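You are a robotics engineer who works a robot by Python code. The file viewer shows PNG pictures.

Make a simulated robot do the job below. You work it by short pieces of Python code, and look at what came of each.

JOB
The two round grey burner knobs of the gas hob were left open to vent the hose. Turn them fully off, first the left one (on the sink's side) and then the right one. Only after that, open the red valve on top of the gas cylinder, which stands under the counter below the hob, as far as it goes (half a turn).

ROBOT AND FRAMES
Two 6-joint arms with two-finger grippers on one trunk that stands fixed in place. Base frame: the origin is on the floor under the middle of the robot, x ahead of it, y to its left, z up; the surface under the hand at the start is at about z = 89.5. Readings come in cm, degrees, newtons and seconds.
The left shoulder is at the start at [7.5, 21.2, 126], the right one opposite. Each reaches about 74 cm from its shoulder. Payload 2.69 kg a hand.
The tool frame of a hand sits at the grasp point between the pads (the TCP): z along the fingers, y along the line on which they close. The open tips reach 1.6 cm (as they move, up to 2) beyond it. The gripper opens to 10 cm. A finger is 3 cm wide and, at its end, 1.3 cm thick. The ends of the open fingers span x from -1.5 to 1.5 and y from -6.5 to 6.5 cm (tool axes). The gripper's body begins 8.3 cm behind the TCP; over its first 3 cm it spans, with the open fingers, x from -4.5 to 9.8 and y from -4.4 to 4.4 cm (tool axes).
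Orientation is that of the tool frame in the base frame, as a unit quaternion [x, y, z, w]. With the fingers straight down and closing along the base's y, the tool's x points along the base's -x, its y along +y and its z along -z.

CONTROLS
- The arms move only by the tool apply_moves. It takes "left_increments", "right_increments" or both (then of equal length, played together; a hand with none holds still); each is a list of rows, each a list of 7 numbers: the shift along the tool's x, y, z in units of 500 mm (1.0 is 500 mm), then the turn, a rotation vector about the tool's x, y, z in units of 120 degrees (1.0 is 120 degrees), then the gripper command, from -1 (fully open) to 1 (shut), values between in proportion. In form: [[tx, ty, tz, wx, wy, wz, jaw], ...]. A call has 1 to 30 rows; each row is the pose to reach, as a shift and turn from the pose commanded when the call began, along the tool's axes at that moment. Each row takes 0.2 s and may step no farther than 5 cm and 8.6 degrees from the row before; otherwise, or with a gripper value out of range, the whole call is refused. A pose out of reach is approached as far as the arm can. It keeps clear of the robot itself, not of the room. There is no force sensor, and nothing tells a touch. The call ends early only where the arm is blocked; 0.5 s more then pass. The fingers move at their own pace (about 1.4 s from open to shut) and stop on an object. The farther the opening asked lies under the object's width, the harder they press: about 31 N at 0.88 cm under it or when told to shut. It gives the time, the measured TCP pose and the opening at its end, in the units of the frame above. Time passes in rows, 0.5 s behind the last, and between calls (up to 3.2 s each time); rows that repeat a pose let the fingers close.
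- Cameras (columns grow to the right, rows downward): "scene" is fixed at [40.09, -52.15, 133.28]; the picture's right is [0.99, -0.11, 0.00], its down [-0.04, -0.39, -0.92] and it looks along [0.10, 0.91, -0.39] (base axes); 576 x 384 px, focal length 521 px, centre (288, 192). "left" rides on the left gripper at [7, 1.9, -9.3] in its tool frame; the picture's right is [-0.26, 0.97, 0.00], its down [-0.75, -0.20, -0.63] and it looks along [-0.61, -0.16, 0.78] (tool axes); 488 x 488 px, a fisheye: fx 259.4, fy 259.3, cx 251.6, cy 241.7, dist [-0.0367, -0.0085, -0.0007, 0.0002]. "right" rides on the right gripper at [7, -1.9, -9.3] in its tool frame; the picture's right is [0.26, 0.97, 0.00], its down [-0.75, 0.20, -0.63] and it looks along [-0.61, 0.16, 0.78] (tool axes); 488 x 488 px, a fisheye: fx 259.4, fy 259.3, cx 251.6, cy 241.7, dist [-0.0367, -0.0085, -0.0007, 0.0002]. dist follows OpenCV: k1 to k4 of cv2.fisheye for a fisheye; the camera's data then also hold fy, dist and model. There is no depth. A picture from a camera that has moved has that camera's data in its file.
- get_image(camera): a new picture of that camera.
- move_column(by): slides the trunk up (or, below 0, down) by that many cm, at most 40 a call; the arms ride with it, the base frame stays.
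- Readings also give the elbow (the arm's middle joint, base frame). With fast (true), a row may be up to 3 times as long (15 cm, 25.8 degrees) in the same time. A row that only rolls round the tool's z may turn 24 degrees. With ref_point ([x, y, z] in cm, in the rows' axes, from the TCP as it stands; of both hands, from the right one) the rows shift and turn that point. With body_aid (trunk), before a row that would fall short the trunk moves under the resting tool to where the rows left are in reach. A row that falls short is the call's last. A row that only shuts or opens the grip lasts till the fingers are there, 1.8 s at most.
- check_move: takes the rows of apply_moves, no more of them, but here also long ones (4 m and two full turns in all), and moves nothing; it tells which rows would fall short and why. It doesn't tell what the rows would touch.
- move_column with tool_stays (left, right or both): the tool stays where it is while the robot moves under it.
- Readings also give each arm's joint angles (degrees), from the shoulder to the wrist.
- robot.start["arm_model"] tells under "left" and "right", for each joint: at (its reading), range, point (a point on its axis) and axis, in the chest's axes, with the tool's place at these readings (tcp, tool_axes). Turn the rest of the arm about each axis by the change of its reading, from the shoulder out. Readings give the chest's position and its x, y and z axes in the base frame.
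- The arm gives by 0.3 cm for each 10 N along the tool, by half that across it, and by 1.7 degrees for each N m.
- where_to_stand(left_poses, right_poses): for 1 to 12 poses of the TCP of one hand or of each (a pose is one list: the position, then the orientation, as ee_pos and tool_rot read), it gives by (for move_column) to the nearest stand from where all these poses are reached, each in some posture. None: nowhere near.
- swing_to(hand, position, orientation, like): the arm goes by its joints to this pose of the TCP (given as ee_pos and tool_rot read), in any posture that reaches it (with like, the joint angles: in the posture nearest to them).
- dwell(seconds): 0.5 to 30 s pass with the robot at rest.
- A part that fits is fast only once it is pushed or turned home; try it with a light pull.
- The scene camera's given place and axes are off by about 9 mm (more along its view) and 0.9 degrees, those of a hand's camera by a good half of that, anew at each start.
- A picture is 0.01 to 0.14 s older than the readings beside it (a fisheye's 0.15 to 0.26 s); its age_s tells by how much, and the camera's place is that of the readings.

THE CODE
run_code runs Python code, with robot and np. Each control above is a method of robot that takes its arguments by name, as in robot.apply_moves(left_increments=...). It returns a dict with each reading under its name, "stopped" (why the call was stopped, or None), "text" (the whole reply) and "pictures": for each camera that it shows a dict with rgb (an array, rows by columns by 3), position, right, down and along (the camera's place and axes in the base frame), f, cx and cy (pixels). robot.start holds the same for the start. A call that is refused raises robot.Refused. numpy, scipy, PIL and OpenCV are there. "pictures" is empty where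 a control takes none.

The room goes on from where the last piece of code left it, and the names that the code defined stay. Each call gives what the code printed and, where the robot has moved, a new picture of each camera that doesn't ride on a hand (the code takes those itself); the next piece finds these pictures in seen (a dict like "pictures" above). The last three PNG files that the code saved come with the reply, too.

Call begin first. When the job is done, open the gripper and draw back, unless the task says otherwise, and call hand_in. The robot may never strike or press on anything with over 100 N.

Request:
begin()

```text
The code runs in /workdir/runs/start0.
clock: 0.0
left_ee_pos: [34.59, 36.68, 108.69]
left_tool_rot: [0.0, 1.0, 0.0, 0.0]
left_opening: 10.0
left_joint angles: [16.8, 77.9, 0.0, 134.5, 93.6, -109.2, 51.8]
left_elbow: [14.54, 49.17, 121.29]
right_ee_pos: [52.77, 1.38, 127.29]
right_tool_rot: [0.001, 1.0, -0.001, 0.0]
right_opening: 9.96
right_joint angles: [113.7, 6.3, 0.0, 7.0, -156.4, 115.2, -158.7]
right_elbow: [33.39, -11.15, 139.96]
trunk travel left (down, up): [-81.7, 12.3]
chest position: [-0.0, -0.02, 125.94]
chest axes: [[1.0, -0.0002, -0.0002], [0.0002, 1.0, -0.0002], [0.0002, 0.0002, 1.0]]
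at 0 s; pictures: scene
```

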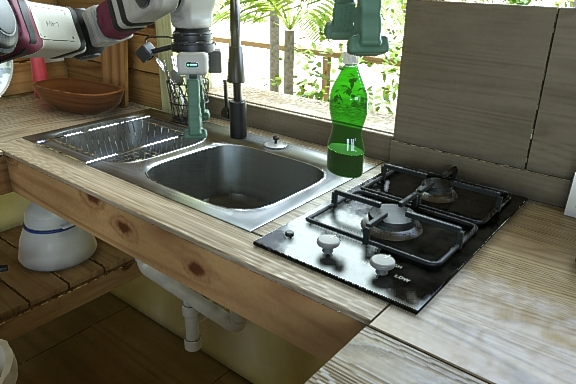

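```python
import json
from PIL import Image
s=robot.start
for k,v in s.items():
    if k not in('pictures',): print(k, v)
def save(p,name,scale=1):
    im=Image.fromarray(p['rgb'])
    if scale!=1: im=im.resize((int(im.width*scale),int(im.height*scale)),Image.LANCZOS)
    im.save(name)
print({k:v for k,v in s['pictures']['scene'].items() if k!='rgb'})
save(s['pictures']['scene'],'scene.png',2.5)
L=robot.get_image(camera='left'); R=robot.get_image(camera='right')
print(L['text'])
print({k:v for k,v in R['pictures']['right'].items() if k!='rgb'})
save(L['pictures']['left'],'l.png',2); save(R['pictures']['right'],'r.png',2)
```

```text
stopped None
text clock: 0.0
left_ee_pos: [34.59, 36.68, 108.69]
left_tool_rot: [0.0, 1.0, 0.0, 0.0]
left_opening: 10.0
left_joint angles: [16.8, 77.9, 0.0, 134.5, 93.6, -109.2, 51.8]
left_elbow: [14.54, 49.17, 121.29]
right_ee_pos: [52.77, 1.38, 127.29]
right_tool_rot: [0.001, 1.0, -0.001, 0.0]
right_opening: 9.96
right_joint angles: [113.7, 6.3, 0.0, 7.0, -156.4, 115.2, -158.7]
right_elbow: [33.39, -11.15, 139.96]
trunk travel left (down, up): [-81.7, 12.3]
chest position: [-0.0, -0.02, 125.94]
chest axes: [[1.0, -0.0002, -0.0002], [0.0002, 1.0, -0.0002], [0.0002, 0.0002, 1.0]]
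clock 0.0
left_ee_pos [34.59, 36.68, 108.69]
left_tool_rot [0.0, 1.0, 0.0, 0.0]
left_opening 10.0
left_joint angles [16.8, 77.9, 0.0, 134.5, 93.6, -109.2, 51.8]
left_elbow [14.54, 49.17, 121.29]
right_ee_pos [52.77, 1.38, 127.29]
right_tool_rot [0.001, 1.0, -0.001, 0.0]
right_opening 9.96
right_joint angles [113.7, 6.3, 0.0, 7.0, -156.4, 115.2, -158.7]
right_elbow [33.39, -11.15, 139.96]
trunk travel left (down, up) [-81.7, 12.3]
chest position [-0.0, -0.02, 125.94]
chest axes [[1.0, -0.0002, -0.0002], [0.0002, 1.0, -0.0002], [0.0002, 0.0002, 1.0]]
arm_model {'left': {'at': [16.82, 77.91, 0.0, 134.53, 93.56, -109.24, 51.82], 'range': [[-66.0, 170.0], [-23.0, 147.0], [0.0, 0.0], [2.0, 144.0], [-164.0, 164.0], [-115.0, 115.0], [-172.0, 172.0]], 'point': [[6.98, 14.78, 0.01], [7.53, 21.18, 0.09], [8.75, 29.56, -1.54], [14.23, 48.89, -4.59], [20.75, 45.04, -1.95], [34.56, 36.68, 3.34], [34.56, 36.68, -2.16]], 'axis': [[0.0, -0.9553, -0.2957], [0.9572, -0.0856, 0.2765], [0.0, 0.0, 0.0], [0.2525, -0.2202, -0.9422], [-0.5831, 0.7424, -0.3298], [-0.7864, -0.6178, -0.0004], [-0.0005, 0.0, 1.0]], 'slides': [False, False, False, False, False, False, False], 'tcp': [34.57, 36.68, -17.16], 'tool_axes': [[-1.0, 0.0004, -0.0005], [0.0004, 1.0, 0.0], [0.0005, 0.0, -1.0]]}, 'right': {'at': [113.65, 6.26, 0.0, 7.05, -156.37, 115.16, -158.71], 'range': [[-66.0, 170.0], [-23.0, 147.0], [0.0, 0.0], [2.0, 144.0], [-164.0, 164.0], [-115.0, 115.0], [-172.0, 172.0]], 'point': [[6.98, -14.82, 0.0], [8.72, -20.46, 2.54], [16.48, -17.9, 5.31], [33.48, -11.16, 14.17], [41.23, -9.33, 15.09], [52.66, 1.23, 21.9], [52.66, 1.23, 16.4]], 'axis': [[0.0, -0.9554, 0.2953], [0.4014, -0.2705, -0.8751], [0.0, 0.0, 0.0], [0.1736, -0.9156, 0.3627], [0.8433, 0.3285, 0.4254], [-0.363, 0.9318, 0.0001], [0.0003, 0.0002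, -1.0]], 'slides': [False, False, False, False, False, False, False], 'tcp': [52.67, 1.24, 1.4], 'tool_axes': [[-1.0, 0.0002, -0.0003], [0.0002, 1.0, 0.0002], [0.0003, 0.0002, -1.0]]}}
{'position': array([ 40.09, -52.15, 133.28]), 'right': array([ 0.9945, -0.1051,  0.    ]), 'down': array([-0.0412, -0.3897, -0.92  ]), 'along': array([ 0.0967,  0.9149, -0.3919]), 'f': 520.9, 'cx': 288.0, 'cy': 192.0, 'age_s': 0.108}
taken
{'position': array([ 45.7 ,  -0.62, 136.48]), 'right': array([-2.576e-01,  9.663e-01, -1.000e-04]), 'down': array([0.7512, 0.2004, 0.629 ]), 'along': array([ 0.6077,  0.162 , -0.7774]), 'f': 259.4, 'cx': 251.6, 'cy': 241.7, 'fy': 259.3, 'dist': array([-0.0367, -0.0085, -0.0007,  0.0002]), 'model': 'fisheye', 'age_s': 0.235}
at 0 s; pictures: scene.png, l.png, r.png
```

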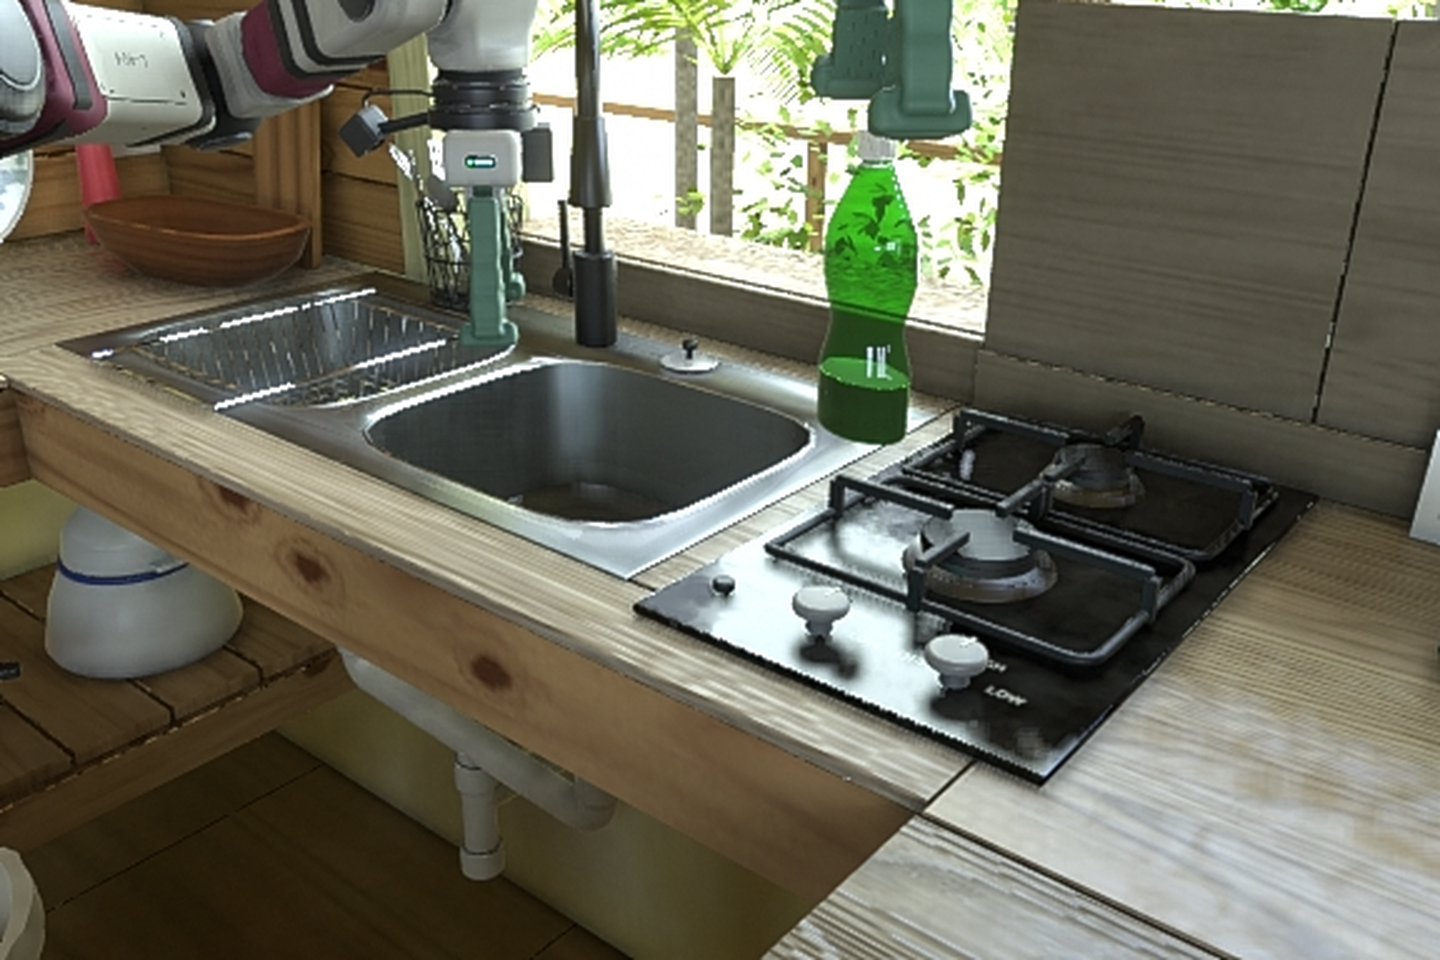

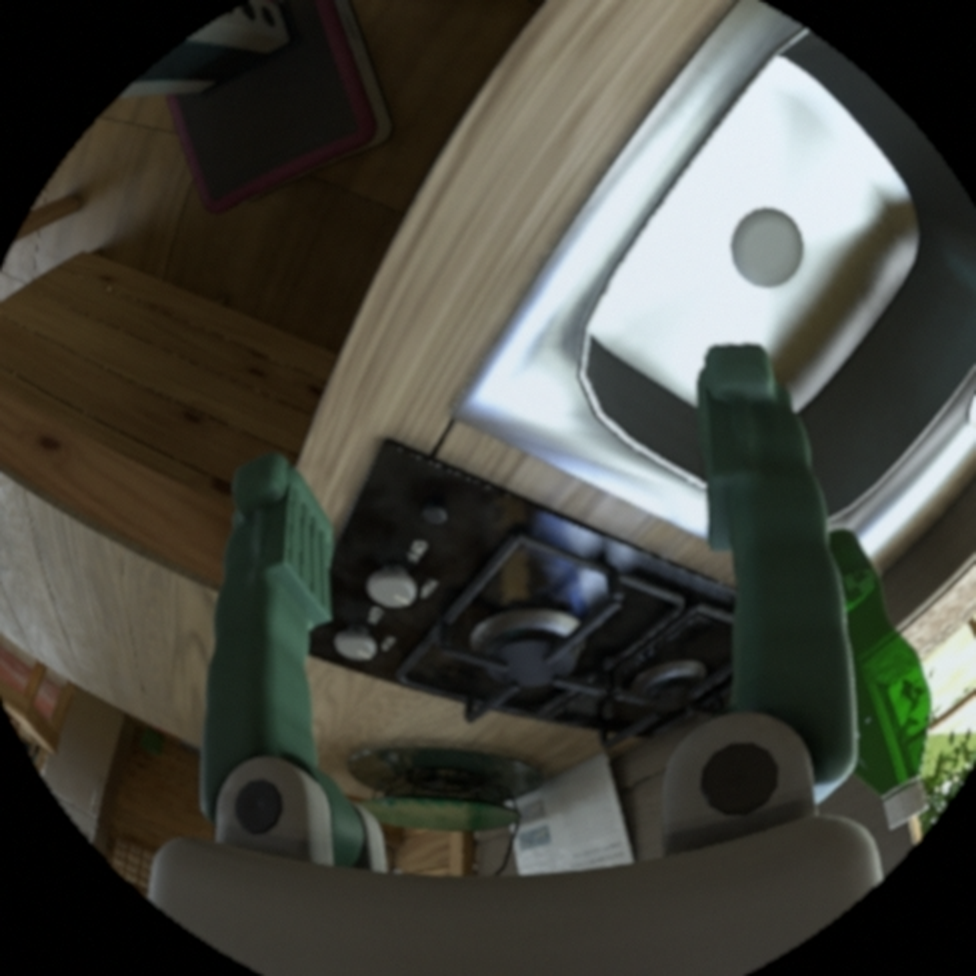

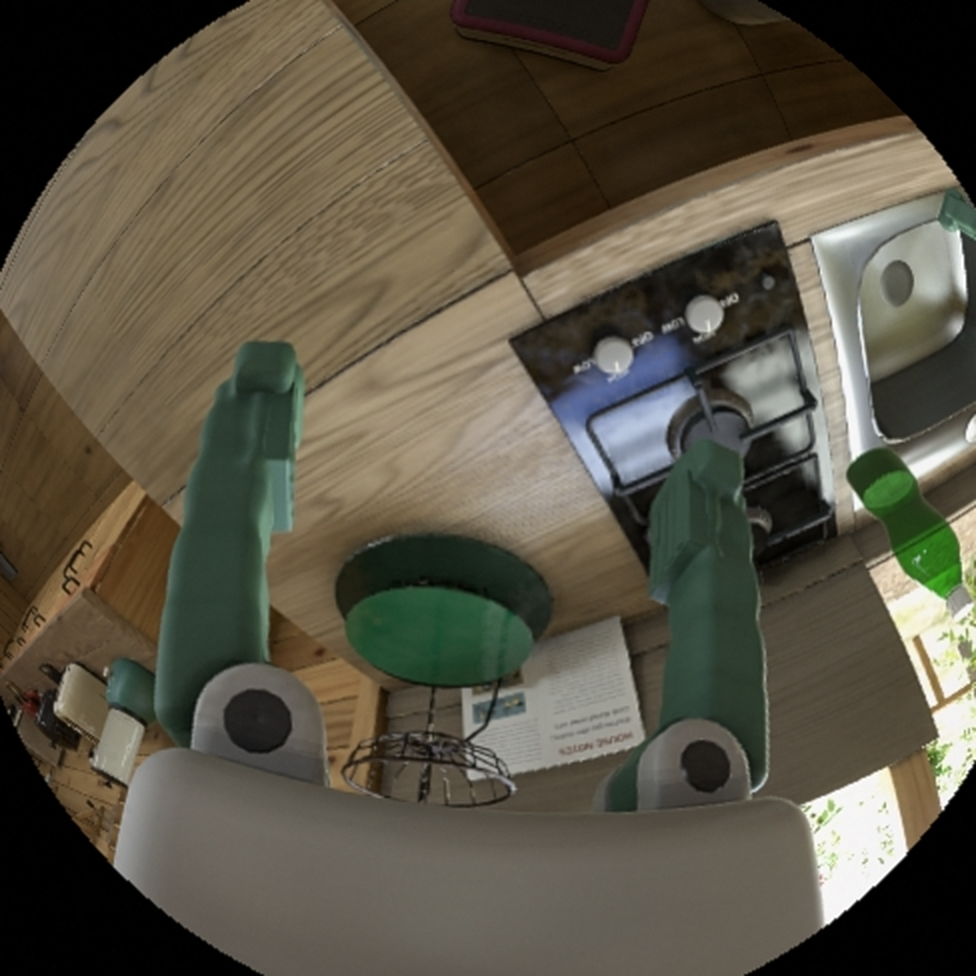

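```python
import cv2
from scipy.spatial.transform import Rotation as Rot
np.set_printoptions(precision=2,suppress=True)
def ray(p,u,v):
    if p.get('model')=='fisheye':
        x=(u-p['cx'])/p['f']; y=(v-p['cy'])/p['fy']; td=np.hypot(x,y); k=p['dist']; t=td
        for _ in range(20):
            f=t*(1+k[0]*t**2+k[1]*t**4+k[2]*t**6+k[3]*t**8)-td
            df=1+3*k[0]*t**2+5*k[1]*t**4+7*k[2]*t**6+9*k[3]*t**8
            t-=f/df
        d=np.array([np.sin(t)*x/max(td,1e-9),np.sin(t)*y/max(td,1e-9),np.cos(t)])
    else:
        d=np.array([(u-p['cx'])/p['f'],(v-p['cy'])/p['f'],1.]); d/=np.linalg.norm(d)
    w=d[0]*np.array(p['right'])+d[1]*np.array(p['down'])+d[2]*np.array(p['along'])
    return np.array(p['position'],float),w/np.linalg.norm(w)
def proj(p,X):
    X=np.atleast_2d(np.array(X,float))-p['position']
    x=X@p['right'];y=X@p['down'];z=X@p['along']
    if p.get('model')=='fisheye':
        r=np.hypot(x,y);t=np.arctan2(r,z);k=p['dist']
        td=t*(1+k[0]*t**2+k[1]*t**4+k[2]*t**6+k[3]*t**8)
        return np.stack([p['cx']+p['f']*td*x/np.maximum(r,1e-9),p['cy']+p['fy']*td*y/np.maximum(r,1e-9)],-1)
    return np.stack([p['cx']+p['f']*x/z,p['cy']+p['f']*y/z],-1)
def onz(p,u,v,z):
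    o,d=ray(p,u,v); return o+d*(z-o[2])/d[2]
def tri(obs):
    A=np.zeros((3,3));b=np.zeros(3);rs=[]
    for p,u,v in obs:
        o,d=ray(p,u,v);M=np.eye(3)-np.outer(d,d);A+=M;b+=M@o;rs.append((o,M))
    X=np.linalg.solve(A,b)
    return X,[round(float(np.linalg.norm(M@(X-o))),2) for o,M in rs]
def ortho(p,z,x0,x1,y0,y1,ppc=10,ang=0):
    # top-down view, up=+x, left=+y  (in frame rotated by ang)
    xs=np.arange(x1,x0,-1/ppc);ys=np.arange(y1,y0,-1/ppc)
    Y,X=np.meshgrid(ys,xs)
    c,s_=np.cos(np.radians(ang)),np.sin(np.radians(ang))
    P=np.stack([c*X-s_*Y,s_*X+c*Y,np.full_like(X,z)],-1).reshape(-1,3)
    uv=proj(p,P).reshape(X.shape+(2,)).astype(np.float32)
    return cv2.remap(p['rgb'],uv[...,0],uv[...,1],cv2.INTER_CUBIC)
def view(p,target,fov=40,size=900,up=(0,0,1),gain=1.0):
    a=np.array(target,float)-p['position'];a/=np.linalg.norm(a)
    r=np.cross(a,up);r/=np.linalg.norm(r);d=np.cross(a,r)
    f=size/2/np.tan(np.radians(fov/2))
    U,V=np.meshgrid(np.arange(size),np.arange(size))
    D=((U-size/2)/f)[...,None]*r+((V-size/2)/f)[...,None]*d+a
    uv=proj(p,D.reshape(-1,3)+p['position']).reshape(size,size,2).astype(np.float32)
    im=cv2.remap(p['rgb'],uv[...,0],uv[...,1],cv2.INTER_CUBIC)
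    if gain!=1: im=(255*np.clip(im/255.,0,1)**(1/gain)).astype(np.uint8)
    return dict(rgb=im,position=p['position'],right=r,down=d,along=a,f=f,cx=size/2,cy=size/2)
S0=s['pictures']['scene'];L0=L['pictures']['left'];R0=R['pictures']['right']
print('kL',tri([(S0,821/2.5,601/2.5),(L0,391/2,587/2),(R0,704/2,314/2)]))
print('kR',tri([(S0,955/2.5,651/2.5),(L0,355/2,644/2),(R0,613/2,355/2)]))
print('hobFL',tri([(S0,634/2.5,607/2.5),(L0,387/2,439/2),(R0,776/2,221/2)]))
print('hobFR',tri([(S0,1042/2.5,780/2.5),(R0,510/2,340/2)]))
print('corner',tri([(S0,922/2.5,812/2.5),(R0,514/2,270/2)]))
print('bottle top',tri([(S0,877/2.5,140/2.5),(R0,962/2,602/2)]))
Image.fromarray(ortho(R0,89.5,-10,110,-70,60,8)).save('o.png')
save(view(R0,onz(R0,280,350,100),40),'n.png')
```

```text
kL (array([55.13, 21.76, 92.63]), [0.6, 0.28, 0.54])
kR (array([62.09, 14.81, 92.66]), [0.53, 0.35, 0.44])
hobFL (array([43.32, 26.17, 90.45]), [0.84, 0.34, 0.64])
hobFR (array([64.28,  5.12, 90.09]), [0.33, 0.33])
corner (array([57.32,  3.66, 89.61]), [0.44, 0.44])
bottle top (array([ 63.69,  52.46, 117.43]), [0.1, 0.1])
at 0 s; pictures: o.png, n.png
```

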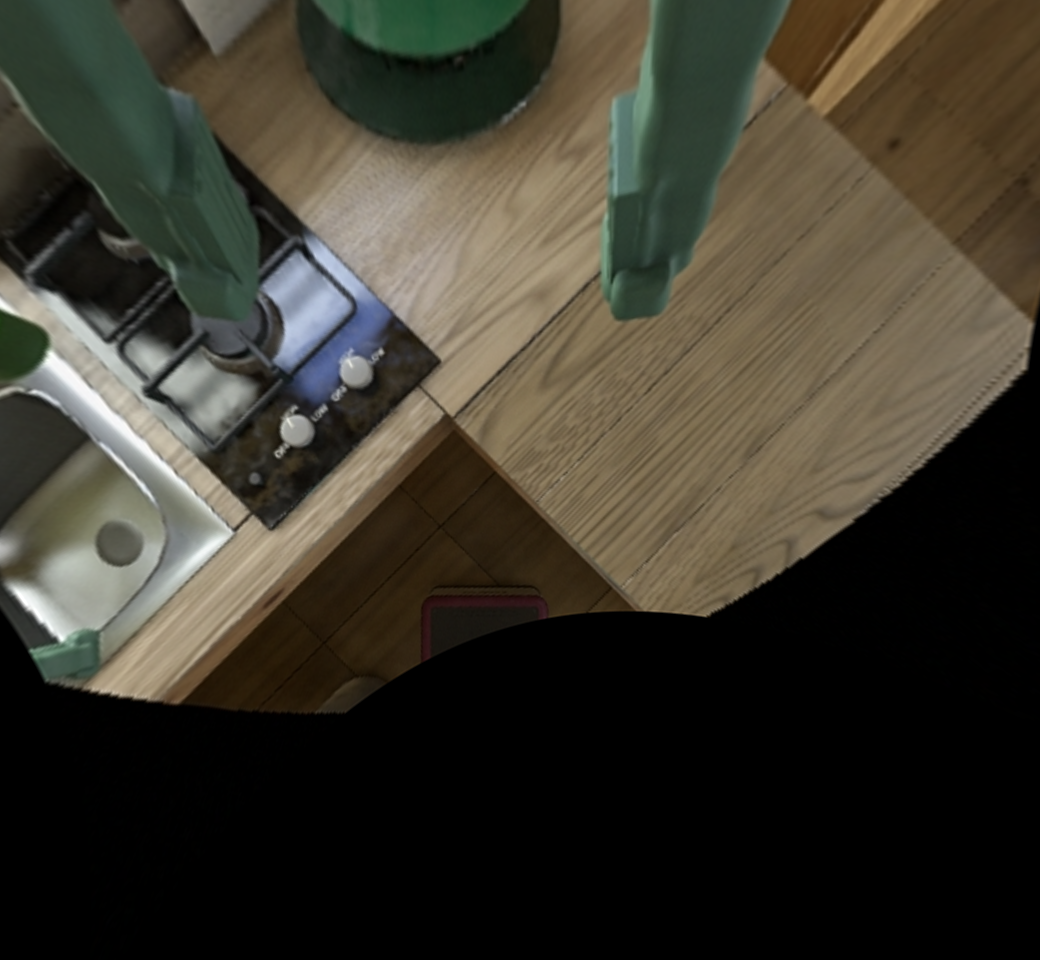

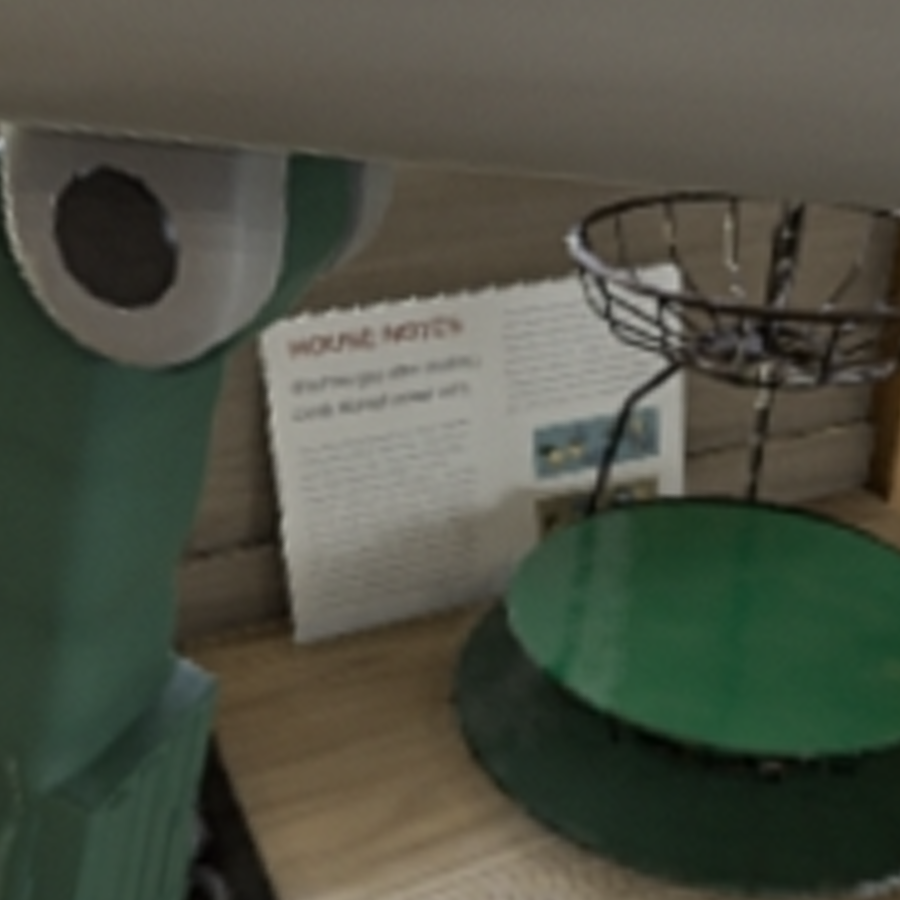

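```python
from scipy.optimize import least_squares
AM=s['arm_model']
def fk(hand,q,chest=(0,0,125.94),pts=False):
    m=AM[hand];Rm=np.eye(3);t=np.zeros(3);P=[]
    for i in range(7):
        p=np.array(m['point'][i]);a=np.array(m['axis'][i])
        P.append(Rm@p+t+chest)
        if np.linalg.norm(a)<.5: continue
        Ri=Rot.from_rotvec(a/np.linalg.norm(a)*np.radians(q[i]-m['at'][i])).as_matrix()
        t=t+Rm@(p-Ri@p);Rm=Rm@Ri
    X=Rm@np.array(m['tcp'])+t+chest; T=Rm@np.array(m['tool_axes']).T
    return (X,T,np.array(P)) if pts else (X,T)
IDX=[0,1,3,4,5,6]
def ik(hand,X,T,q0,chest=(0,0,125.94)):
    rg=np.array(AM[hand]['range'])[IDX]
    def full(x):
        q=np.zeros(7);q[IDX]=x;return q
    def f(x):
        x_,T_=fk(hand,full(x),chest)
        return np.r_[x_-X,30*Rot.from_matrix(T_@T.T).as_rotvec()]
    x0=np.clip(np.array(q0,float)[IDX],rg[:,0]+.01,rg[:,1]-.01)
    r=least_squares(f,x0,bounds=(rg[:,0],rg[:,1]),max_nfev=60)
    return full(r.x),np.linalg.norm(r.fun)
def down(yaw):  # fingers down; yaw 0 = start orientation
    return Rot.from_euler('z',yaw,degrees=True).as_matrix()@np.diag([-1.,1,-1])
def quat(T): return Rot.from_matrix(T).as_quat().tolist()
kL=np.array([55.13,21.76,92.63]);kR=np.array([62.09,14.81,92.66])
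for nm,k in(('L',kL),('R',kR)):
    for h in('left','right'):
        try:
            r=robot.where_to_stand(**{h+'_poses':[list(k+[0,0,0])+quat(down(y)) for y in(-45,0,45)]})
            print(nm,h,r['text'])
        except Exception as e: print(e)
for cz in(126,120,116,112,108):
  for nm,k in(('L',kL),('R',kR)):
    q,e=ik('left',k,down(0),AM['left']['at'],(0,0,cz))
    print(cz,nm,q,round(e,2),fk('left',q,(0,0,cz),True)[2][3])
```

```text
L left by: 0.0
L right by: None
R left by: None
R right by: None
126 L [  47.78    5.46    0.     61.68    9.58 -107.22   11.63] 0.0 [ 31.09  20.43 108.75]
126 R [ 72.25   0.78   0.    14.02  11.52 -80.34  14.4 ] 2.03 [ 35.9   14.77 119.34]
120 L [  52.69    7.42    0.     64.89   12.22 -115.     13.15] 1.08 [ 32.7   20.76 104.96]
120 R [ 78.18   2.51   0.    14.57  13.58 -87.81  14.49] 0.96 [ 36.63  14.69 116.43]
116 L [  59.93    9.24    0.     57.25   14.35 -115.     13.13] 3.08 [ 34.65  20.65 104.38]
116 R [ 82.15   3.75   0.    14.92  14.87 -92.56  14.6 ] 0.54 [ 36.95  14.66 114.55]
112 L [  69.36   11.27    0.     46.1    16.54 -115.     12.35] 4.51 [ 36.49  20.23 105.14]
112 R [ 86.11   5.04   0.    15.27  16.09 -97.08  14.75] 0.36 [ 37.11  14.66 112.72]
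108 L [  79.85   13.23    0.     33.34   18.16 -115.     10.78] 5.21 [ 37.57  19.54 106.68]
108 R [  90.06    6.37    0.     15.61   17.22 -101.35   14.93] 0.43 [ 37.12  14.67 110.89]
at 0 s; pictures: scene
```

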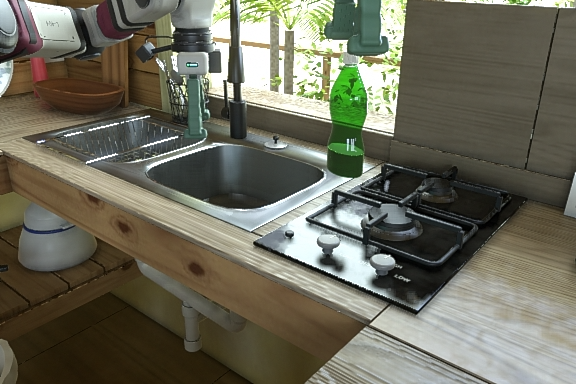

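```python
state=dict(s)
def upd(r):
    for k,v in r.items():
        if k!='pictures': state[k]=v
    return r
def pose(h): return np.array(state[h+'_ee_pos'],float),Rot.from_quat(state[h+'_tool_rot']).as_matrix()
jaw={'left':-1.,'right':-1.}
def jw(op): return float(np.clip(1-op/5.,-1,1))
cmd={h:pose(h) for h in('left','right')}
def row(P0,T0,P,T,j):
    return list(T0.T@(P-P0)/50.)+list(Rot.from_matrix(T0.T@T).as_rotvec()/np.radians(120))+[j]
def interp(Pa,Ta,Pb,Tb,step=2.5,astep=6):
    rv=Rot.from_matrix(Ta.T@Tb).as_rotvec()
    n=max(1,int(np.ceil(max(np.linalg.norm(Pb-Pa)/step,np.degrees(np.linalg.norm(rv))/astep))))
    return [(Pa+(Pb-Pa)*i/n,Ta@Rot.from_rotvec(rv*i/n).as_matrix()) for i in range(1,n+1)]
def rep(h):
    P,T=pose(h)
    print(h,'pos',P,'z',T[:,2],'y',T[:,1],'open',state[h+'_opening'],'q',state[h+'_joint angles'],'elb',state[h+'_elbow'],'chest',state['chest position'][2],'t',state['clock'])
def play(h,ps,j=None,check=False,**kw):
    if j is None: j=jaw[h]
    if check:
        P0,T0=cmd[h]
        r=robot.check_move(**{h+'_increments':[row(P0,T0,P,T,j) for P,T in ps[:30]]}); print(r['text']); return r
    for i in range(0,len(ps),30):
        P0,T0=cmd[h];ch=ps[i:i+30]
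        r=upd(robot.apply_moves(**{h+'_increments':[row(P0,T0,P,T,j) for P,T in ch]},**kw))
        jaw[h]=j
        Pm,Tm=pose(h);e=np.linalg.norm(Pm-ch[-1][0]);ea=np.degrees(Rot.from_matrix(Tm.T@ch[-1][1]).magnitude())
        if r['stopped'] or e>1 or ea>5:
            print('STOP',r['stopped'],e,ea);print(r['text']);cmd[h]=(Pm,Tm);return r
        cmd[h]=ch[-1]
    print('err %.2f cm %.1f deg'%(e,ea));rep(h);return r
def go(h,P,T=None,j=None,step=2.5,astep=6,check=False,**kw):
    if T is None:T=cmd[h][1]
    return play(h,interp(*cmd[h],np.array(P,float),T,step,astep),j,check,**kw)
def grip(h,op):
    return play(h,[cmd[h]],jw(op))
def pic(c): return robot.get_image(camera=c)['pictures'][c]
go('left',[50,22,106],down(0),check=True)
q=np.array(state['left_joint angles'])
for P,T in interp(*cmd['left'],np.array([50,22,106.]),down(0)):
    q,e=ik('left',P,T,q);print(q,round(e,2),fk('left',q,pts=True)[2][3])
```

```text
left hand would fall short: row 1, 2, 3, 4, 5, 6, 7, 8, 9 (row 1: joint 5 at its end (1 is at the shoulder); short by 1.2 cm and 0.0 degrees; no clear posture reaches the last pose from here; it does with the tool turned by [-30.0, 0.0, 0.0] degrees about the base axes; with body_aid the robot looks for a place from which the rows are in reach)
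[  20.24   70.69    0.    134.08   90.95 -115.     53.61] 0.96 [ 16.13  47.72 118.48]
[  21.15   68.18    0.    134.     89.67 -115.     54.07] 2.61 [ 16.76  47.22 117.51]
[  22.04   65.58    0.    133.58   88.25 -115.     54.17] 4.25 [ 17.41  46.63 116.52]
[  22.93   62.82    0.    132.8    86.61 -115.     53.9 ] 5.87 [ 18.09  45.96 115.51]
[  23.83   59.85    0.    131.62   84.68 -115.     53.2 ] 7.48 [ 18.81  45.17 114.45]
[  24.77   56.55    0.    129.92   82.3  -115.     51.95] 9.06 [ 19.59  44.21 113.33]
[  25.81   52.67    0.    127.46   79.13 -115.     49.86] 10.58 [ 20.48  42.98 112.08]
[  27.18   47.4     0.    123.35   74.07 -115.     46.  ] 12.02 [ 21.64  41.14 110.52]
[  65.98   10.6     0.     47.89   15.72 -115.     12.08] 9.1 [ 35.93  20.42 117.34]
at 0 s; pictures: scene
```

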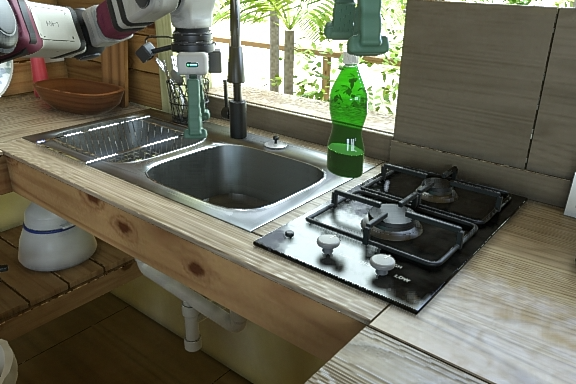

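```python
def lean(yaw,l): # tool leaned about its y so that fingers point forward (away from camera side)
    return down(yaw)@Rot.from_euler('y',-l,degrees=True).as_matrix()
print(lean(0,15)[:,2])
def chest(): return np.array([0,0,state['chest position'][2]])
def jpath(h,q0,q1,ch=None,step=2.5,astep=6):
    ch=chest() if ch is None else ch
    q0=np.array(q0,float);q1=np.array(q1,float)
    for n in range(1,200):
        ps=[fk(h,q0+(q1-q0)*i/n,ch) for i in range(n+1)]
        if all(np.linalg.norm(a[0]-b[0])<=step and np.degrees(Rot.from_matrix(a[1].T@b[1]).magnitude())<=astep for a,b in zip(ps,ps[1:])) and np.abs(q1-q0).max()/n<=astep: break
    return ps[1:]
qn=np.array([48,5,0,60,10,-100,10.])
for cz in(132,126,122,118):
  for nm,k in(('L',kL),('R',kR)):
    for l in(0,10,15):
      out=[]
      for y,dz in((-50,8),(-50,.5),(0,.5),(45,.5),(45,8)):
        q,e=ik('left',k+[0,0,dz],lean(y,l),qn,(0,0,cz));out.append('%.1f(j4 %d j6 %d)'%(e,q[3],q[5]))
      print(cz,nm,l,out)
```

```text
[ 0.26  0.   -0.97]
132 L 0 ['0.0(j4 64 j6 -111)', '0.0(j4 49 j6 -94)', '0.0(j4 49 j6 -94)', '0.0(j4 49 j6 -94)', '0.0(j4 64 j6 -111)']
132 L 10 ['0.0(j4 76 j6 -109)', '0.0(j4 63 j6 -94)', '0.0(j4 66 j6 -92)', '0.0(j4 59 j6 -92)', '0.0(j4 71 j6 -108)']
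132 L 15 ['0.0(j4 81 j6 -107)', '0.0(j4 68 j6 -92)', '0.0(j4 72 j6 -89)', '0.0(j4 61 j6 -90)', '0.0(j4 74 j6 -105)']
132 R 0 ['1.6(j4 14 j6 -82)', '3.5(j4 13 j6 -73)', '3.5(j4 13 j6 -73)', '3.5(j4 13 j6 -73)', '1.6(j4 14 j6 -82)']
132 R 10 ['0.0(j4 31 j6 -86)', '1.5(j4 15 j6 -68)', '0.8(j4 12 j6 -64)', '2.0(j4 11 j6 -67)', '0.0(j4 11 j6 -77)']
132 R 15 ['0.0(j4 44 j6 -88)', '0.6(j4 15 j6 -65)', '0.0(j4 27 j6 -67)', '1.4(j4 9 j6 -64)', '0.0(j4 29 j6 -84)']
126 L 0 ['2.1(j4 61 j6 -114)', '0.0(j4 62 j6 -108)', '0.0(j4 62 j6 -108)', '0.0(j4 62 j6 -108)', '2.1(j4 61 j6 -114)']
126 L 10 ['1.5(j4 78 j6 -114)', '0.0(j4 74 j6 -106)', '0.0(j4 76 j6 -104)', '0.0(j4 69 j6 -105)', '1.4(j4 73 j6 -114)']
126 L 15 ['0.7(j4 85 j6 -114)', '0.0(j4 78 j6 -104)', '0.0(j4 81 j6 -102)', '0.0(j4 72 j6 -102)', '0.5(j4 78 j6 -114)']
126 R 0 ['0.7(j4 14 j6 -90)', '1.9(j4 14 j6 -80)', '1.9(j4 14 j6 -80)', '1.9(j4 14 j6 -80)', '0.7(j4 14 j6 -90)']
126 R 10 ['0.0(j4 44 j6 -99)', '0.0(j4 24 j6 -80)', '0.0(j4 34 j6 -83)', '0.4(j4 11 j6 -75)', '0.0(j4 35 j6 -96)']
126 R 15 ['0.0(j4 53 j6 -99)', '0.0(j4 40 j6 -85)', '0.0(j4 47 j6 -84)', '0.0(j4 23 j6 -79)', '0.0(j4 41 j6 -97)']
122 L 0 ['3.9(j4 52 j6 -114)', '0.2(j4 66 j6 -114)', '0.2(j4 66 j6 -114)', '0.2(j4 66 j6 -114)', '3.9(j4 52 j6 -114)']
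122 L 10 ['3.7(j4 73 j6 -114)', '0.0(j4 79 j6 -113)', '0.0(j4 81 j6 -112)', '0.0(j4 74 j6 -112)', '3.6(j4 68 j6 -114)']
122 L 15 ['2.9(j4 83 j6 -114)', '0.0(j4 84 j6 -111)', '0.0(j4 86 j6 -109)', '0.0(j4 76 j6 -110)', '2.9(j4 75 j6 -114)']
122 R 0 ['0.4(j4 15 j6 -94)', '1.2(j4 14 j6 -85)', '1.2(j4 14 j6 -85)', '1.2(j4 14 j6 -85)', '0.4(j4 15 j6 -94)']
122 R 10 ['0.0(j4 48 j6 -105)', '0.0(j4 38 j6 -92)', '0.0(j4 43 j6 -93)', '0.0(j4 27 j6 -88)', '0.0(j4 39 j6 -103)']
122 R 15 ['0.0(j4 57 j6 -105)', '0.0(j4 49 j6 -93)', '0.0(j4 53 j6 -93)', '0.0(j4 35 j6 -90)', '0.0(j4 45 j6 -103)']
118 L 0 ['5.0(j4 39 j6 -114)', '2.4(j4 60 j6 -114)', '2.4(j4 60 j6 -114)', '2.4(j4 60 j6 -114)', '5.0(j4 39 j6 -114)']
118 L 10 ['5.5(j4 63 j6 -114)', '1.8(j4 77 j6 -114)', '1.6(j4 80 j6 -114)', '1.7(j4 73 j6 -114)', '5.4(j4 58 j6 -114)']
118 L 15 ['4.8(j4 79 j6 -114)', '1.0(j4 85 j6 -114)', '0.6(j4 88 j6 -114)', '0.8(j4 78 j6 -114)', '5.0(j4 68 j6 -114)']
118 R 0 ['0.4(j4 15 j6 -99)', '0.7(j4 14 j6 -90)', '0.7(j4 14 j6 -90)', '0.7(j4 14 j6 -90)', '0.4(j4 15 j6 -99)']
118 R 10 ['0.0(j4 49 j6 -110)', '0.0(j4 45 j6 -100)', '0.0(j4 49 j6 -100)', '0.0(j4 35 j6 -97)', '0.0(j4 40 j6 -108)']
118 R 15 ['0.0(j4 58 j6 -110)', '0.0(j4 54 j6 -100)', '0.0(j4 58 j6 -100)', '0.0(j4 41 j6 -97)', '0.0(j4 46 j6 -108)']
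at 0 s; pictures: none, as the robot has not moved
```

```python
def col(by,**kw):
    r=upd(robot.move_column(by=by,**kw))
    if r['stopped']: print('STOP',r['text'])
    for h in cmd: cmd[h]=pose(h)
    rep('left');rep('right');return r
col(6)
q0=np.array(state['left_joint angles'])
q1,e=ik('left',np.array([53,21.5,102.]),lean(0,5),qn,chest());print(q1,e)
ps=jpath('left',q0,q1)
for i,(P,T) in enumerate(ps):
    print(P,T[:,2],fk('left',q0+(q1-q0)*(i+1)/len(ps),chest(),True)[2][3])
play('left',ps,check=True)
```

```text
left pos [ 34.66  36.71 114.66] z [ 0. -0. -1.] y [ 0.  1. -0.] open 10.0 q [17.0, 78.5, 0.0, 134.6, 94.2, -108.9, 52.0] elb [14.28, 48.85, 127.46] chest 131.58 t 1.3
right pos [ 52.66   1.28 133.14] z [ 0.  0. -1.] y [0. 1. 0.] open 9.96 q [114.1, 6.4, 0.0, 6.7, -156.3, 115.0, -158.8] elb [33.34, -10.87, 146.18] chest 131.58 t 1.3
[  42.42    4.19    0.     80.08    7.17 -115.     12.5 ] 0.85945595321068
[ 36.93  36.8  114.39] [ 0.07 -0.03 -1.  ] [ 15.17  48.34 125.44]
[ 39.18  36.97 114.09] [ 0.12 -0.05 -0.99] [ 16.19  47.57 123.66]
[ 41.26  37.09 113.69] [ 0.17 -0.07 -0.98] [ 17.25  46.62 121.98]
[ 43.17  37.15 113.17] [ 0.21 -0.08 -0.97] [ 18.35  45.52 120.41]
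[ 44.93  37.11 112.52] [ 0.25 -0.09 -0.96] [ 19.47  44.25 118.95]
[ 46.53  36.92 111.74] [ 0.27 -0.1  -0.96] [ 20.59  42.84 117.61]
[ 47.97  36.56 110.84] [ 0.28 -0.1  -0.95] [ 21.7   41.29 116.4 ]
[ 49.26  36.   109.84] [ 0.29 -0.1  -0.95] [ 22.78  39.6  115.33]
[ 50.39  35.23 108.77] [ 0.29 -0.1  -0.95] [ 23.83  37.79 114.4 ]
[ 51.37  34.24 107.66] [ 0.28 -0.1  -0.95] [ 24.82  35.88 113.61]
[ 52.18  33.01 106.53] [ 0.27 -0.09 -0.96] [ 25.75  33.86 112.97]
[ 52.83  31.56 105.43] [ 0.25 -0.09 -0.96] [ 26.6   31.76 112.48]
[ 53.31  29.89 104.39] [ 0.22 -0.08 -0.97] [ 27.35  29.59 112.14]
[ 53.63  28.02 103.44] [ 0.19 -0.06 -0.98] [ 28.    27.35 111.94]
[ 53.78  25.98 102.62] [ 0.16 -0.05 -0.99] [ 28.53  25.08 111.88]
[ 53.77  23.79 101.94] [ 0.13 -0.02 -0.99] [ 28.93  22.77 111.96]
[ 53.59  21.49 101.43] [ 0.1  0.  -1. ] [ 29.19  20.45 112.17]
every row is in reach
at 1 s; pictures: scene
```

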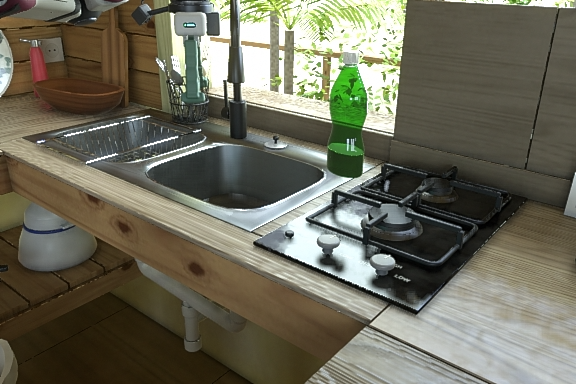

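```python
q1,e=ik('left',np.array([54,21.5,101.]),lean(0,8),qn,chest());print(q1,e)
ps=jpath('left',q0,q1)
play('left',ps)
L1=pic('left');save(L1,'l.png',2)
def toview(p,c,z,half=10,ppc=45):
    a=(c[0]+c[1])/2**.5;b=(c[1]-c[0])/2**.5
    return ortho(p,z,a-half,a+half,b-half,b+half,ppc,45)
Image.fromarray(toview(L1,(kL+kR)/2,93,12,40)).save('o.png')
```

```text
[  41.15    3.81    0.     81.07    6.13 -112.31   12.03] 6.385374759438743e-14
err 0.10 cm 0.4 deg
left pos [ 54.04  21.5  100.91] z [ 0.14  0.01 -0.99] y [0.   1.   0.01] open 10.0 q [41.0, 3.7, 0.0, 81.2, 5.7, -112.1, 11.8] elb [28.69, 20.3, 111.45] chest 131.58 t 5.3
at 5 s; pictures: scene, l.png, o.png
```

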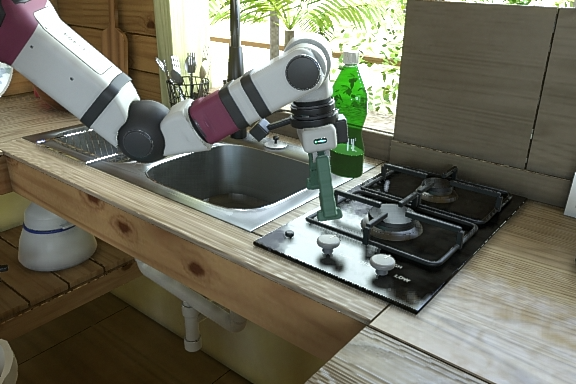

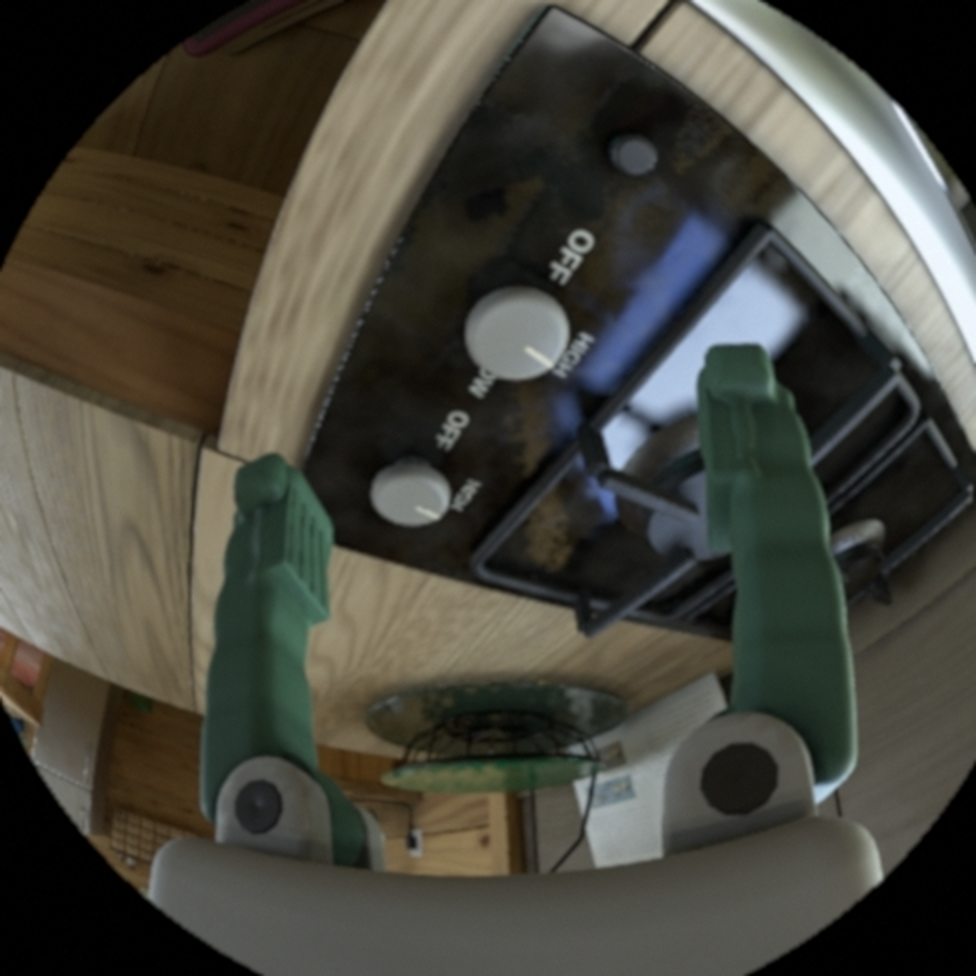

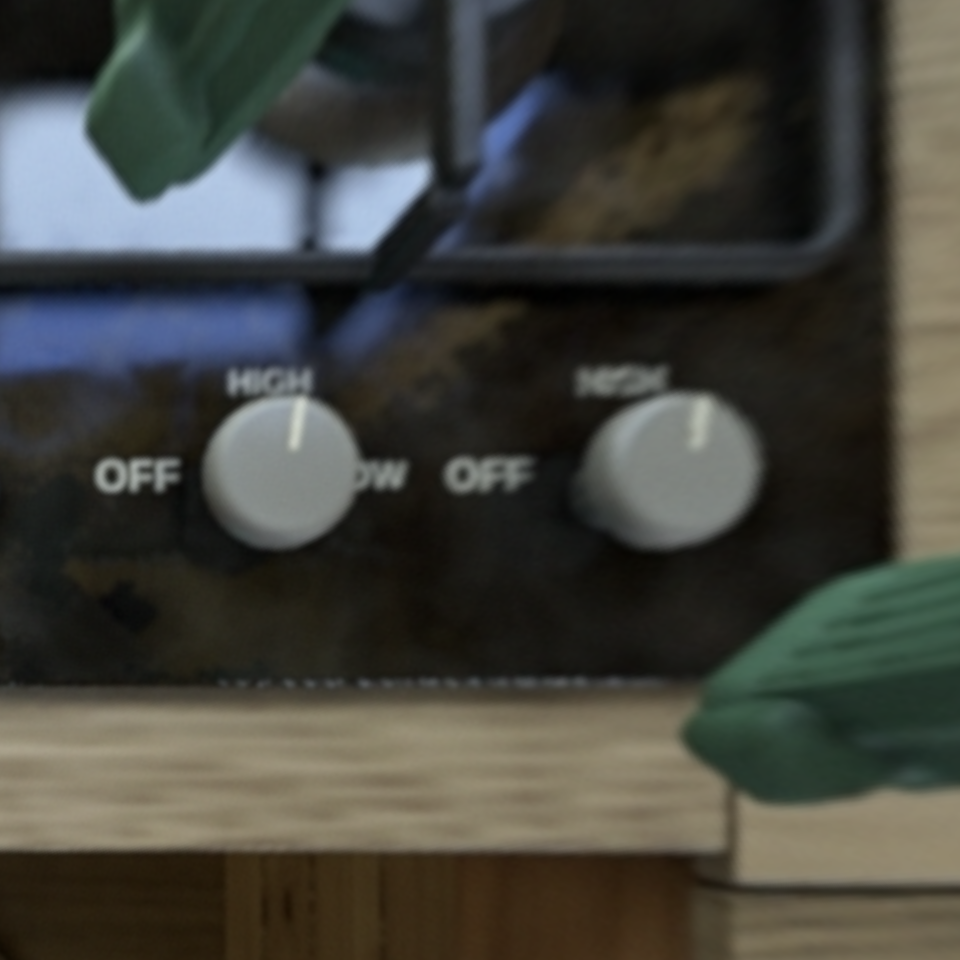

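```python
def picT(h):
    p=pic(h);p['tool']=pose(h);return p
L1['tool']=pose('left')
go('left',[55,21.7,99.5],down(48),astep=8);L2=picT('left')
go('left',[55,21.7,99.5],down(-55),astep=8);L3=picT('left')
save(L2,'a.png',2);save(L3,'b.png',2)
```

```text
err 0.18 cm 0.4 deg
left pos [54.9  21.66 99.36] z [-0.01  0.   -1.  ] y [-0.74  0.67  0.01] open 10.0 q [48.0, 5.5, 0.0, 64.3, 9.7, -110.3, 60.0] elb [31.34, 20.2, 114.54] chest 131.58 t 7.2
err 0.13 cm 0.2 deg
left pos [55.07 21.74 99.6 ] z [-0.  0. -1.] y [ 0.82  0.57 -0.  ] open 10.0 q [48.0, 5.7, 0.0, 64.5, 9.9, -110.4, -43.1] elb [31.28, 20.64, 114.51] chest 131.58 t 10.4
at 10 s; pictures: scene, a.png, b.png
```

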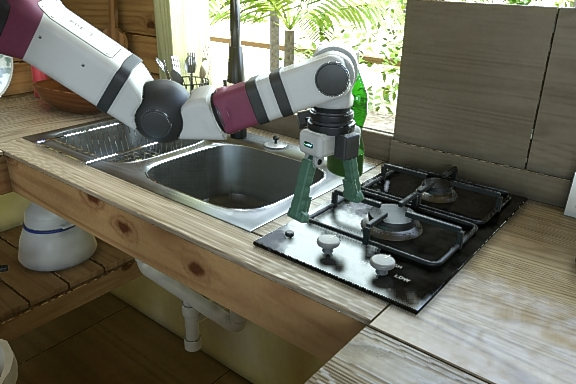

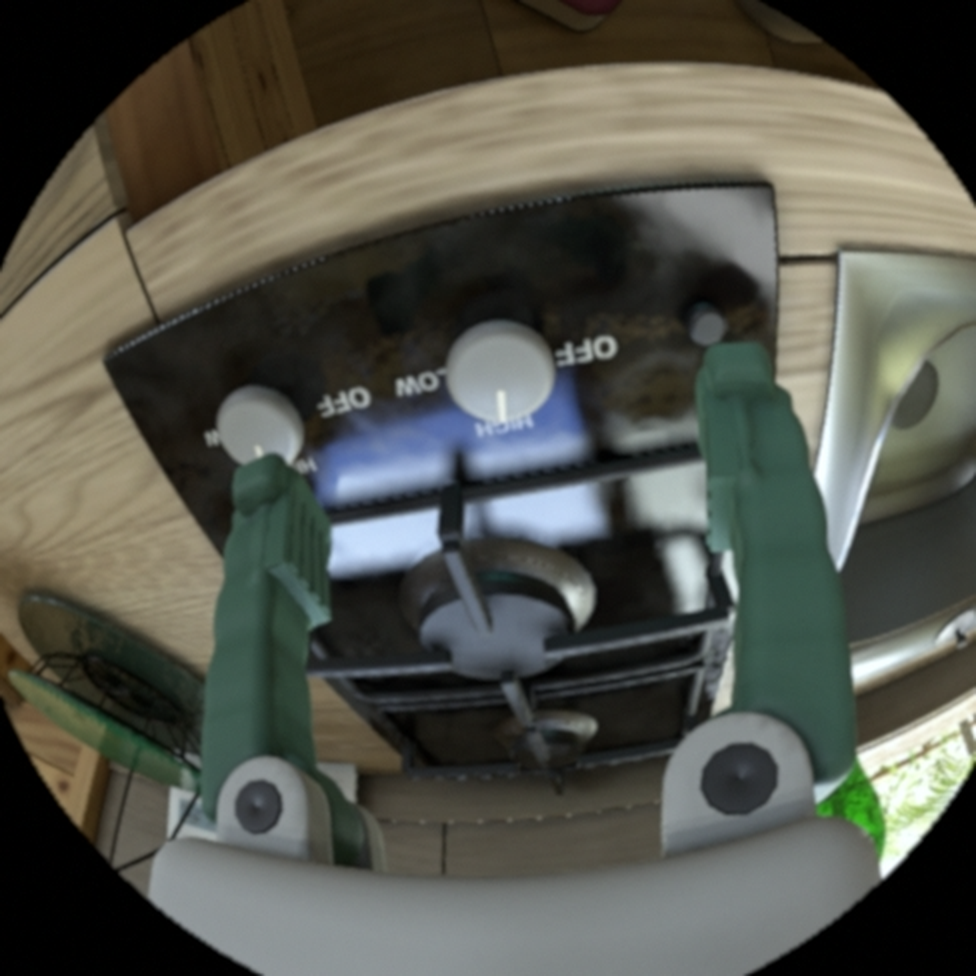

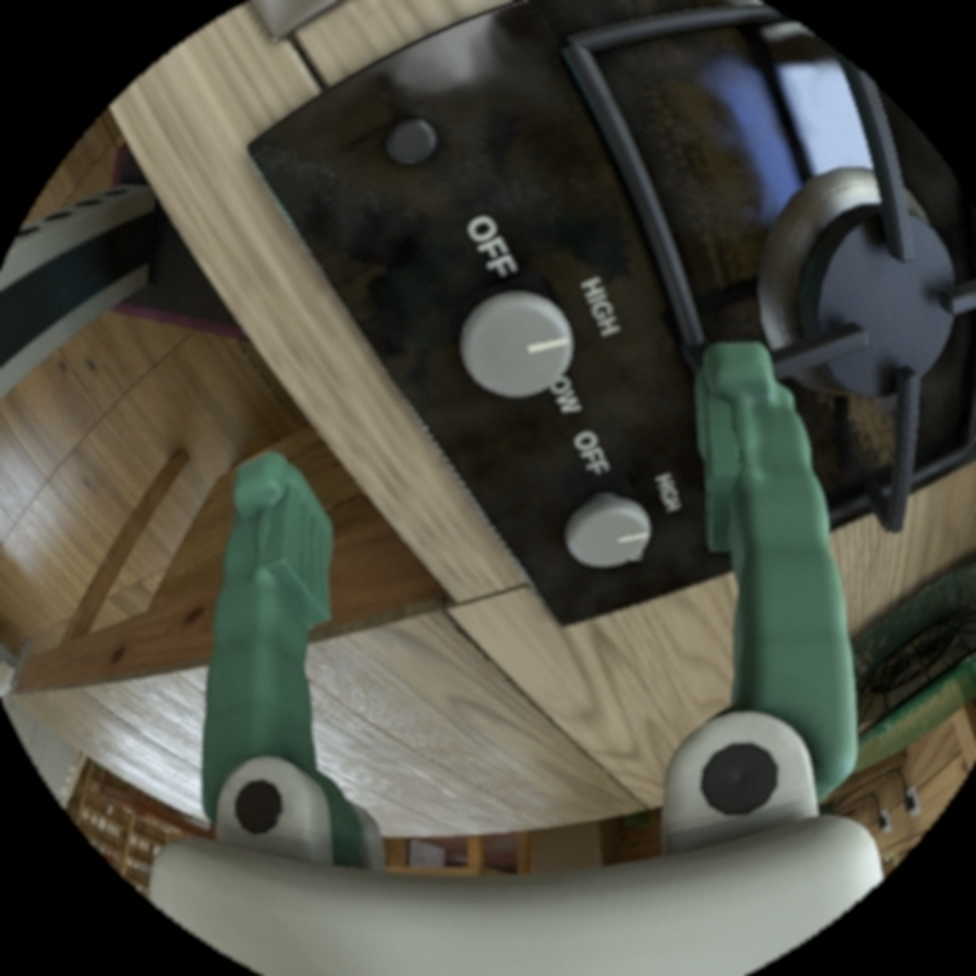

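```python
L0['tool']=(np.array(s['left_ee_pos']),Rot.from_quat(s['left_tool_rot']).as_matrix())
def corr(p,c):
    P,T=p['tool'];q=dict(p);Rc=T@Rot.from_rotvec(np.radians(c[3:6])).as_matrix()@T.T
    q['position']=p['position']+T@c[:3]
    for k in('right','down','along'):q[k]=Rc@p[k]
    return q
F={'kL':[(L0,391,587),(L1,517,334),(L2,501,372),(L3,516,345)],
'kR':[(L0,355,645),(L1,410,497),(L2,260,428),(L3,608,535)],
'FL':[(L0,387,439),(L1,552,6),(L2,772,184),(L3,249,147)],
'FR':[(L2,105,359),(L3,564,625)],
'ign':[(L0,434,514),(L1,633,156),(L2,708,326),(L3,411,143)],
'OL':[(L1,579,241),(L2,604,347),(L3,484,229)],
'OR':[(L1,459,419),(L2,359,397),(L3,585,441)],
'ptr':[(L1,528,349),(L2,501,391),(L3,529,349)],
'post':[(L1,598,470),(L2,451,545)],
'seam':[(L1,637,48),(L2,778,259),(L3,324,88)]}
F={k:[(p,u/2-.25,v/2-.25) for p,u,v in o] for k,o in F.items()}
X0=np.array([tri(o)[0] for o in F.values()])
def res(x):
    c=x[:6];X=x[6:].reshape(-1,3);r=[c[:3]/.3,c[3:]/.3]
    for Xi,o in zip(X,F.values()):
        for p,u,v in o:r.append((proj(corr(p,c),Xi)[0]-[u,v])/.8)
    return np.concatenate(r)
r=least_squares(res,np.r_[np.zeros(6),X0.ravel()]);CL=r.x[:6];print(CL,np.sqrt(np.mean(r.fun**2)))
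def ab(X): return np.array([(X[0]+X[1])/2**.5,(X[1]-X[0])/2**.5,X[2]])
def xy(a,b,z): return np.array([(a-b)/2**.5,(a+b)/2**.5,z])
PT=dict(zip(F,r.x[6:].reshape(-1,3)))
for (k,X),x0 in zip(PT.items(),X0):print(k,X,ab(X),'raw',x0)
sc=pic('scene');Image.fromarray(sc['rgb'][200:300,290:420]).resize((1170,900),Image.BICUBIC).save('z.png')
```

```text
[ 0.06  0.15  0.12 -0.26  0.04 -0.08] 0.6557809488579592
kL [55.55 22.16 92.18] [ 54.95 -23.61  92.18] raw [55.47 21.96 92.55]
kR [62.74 15.03 92.19] [ 54.99 -33.74  92.19] raw [62.49 14.97 92.69]
FL [43.56 26.51 90.23] [ 49.55 -12.05  90.23] raw [43.63 26.31 90.49]
FR [65.46  4.9  89.69] [ 49.76 -42.83  89.69] raw [65.09  5.18 90.36]
ign [49.84 27.78 91.19] [ 54.88 -15.6   91.19] raw [49.86 27.54 91.49]
OL [53.17 25.37 90.29] [ 55.54 -19.65  90.29] raw [53.15 25.15 90.69]
OR [60.3  18.29 90.37] [ 55.57 -29.71  90.37] raw [60.14 18.17 90.82]
ptr [55.92 22.42 92.78] [ 55.4  -23.69  92.78] raw [55.86 22.25 93.15]
post [62.37 24.13 93.75] [ 61.17 -27.03  93.75] raw [62.23 23.87 94.15]
seam [45.66 29.21 89.6 ] [ 52.93 -11.63  89.6 ] raw [45.75 28.94 90.  ]
at 10 s; pictures: z.png
```

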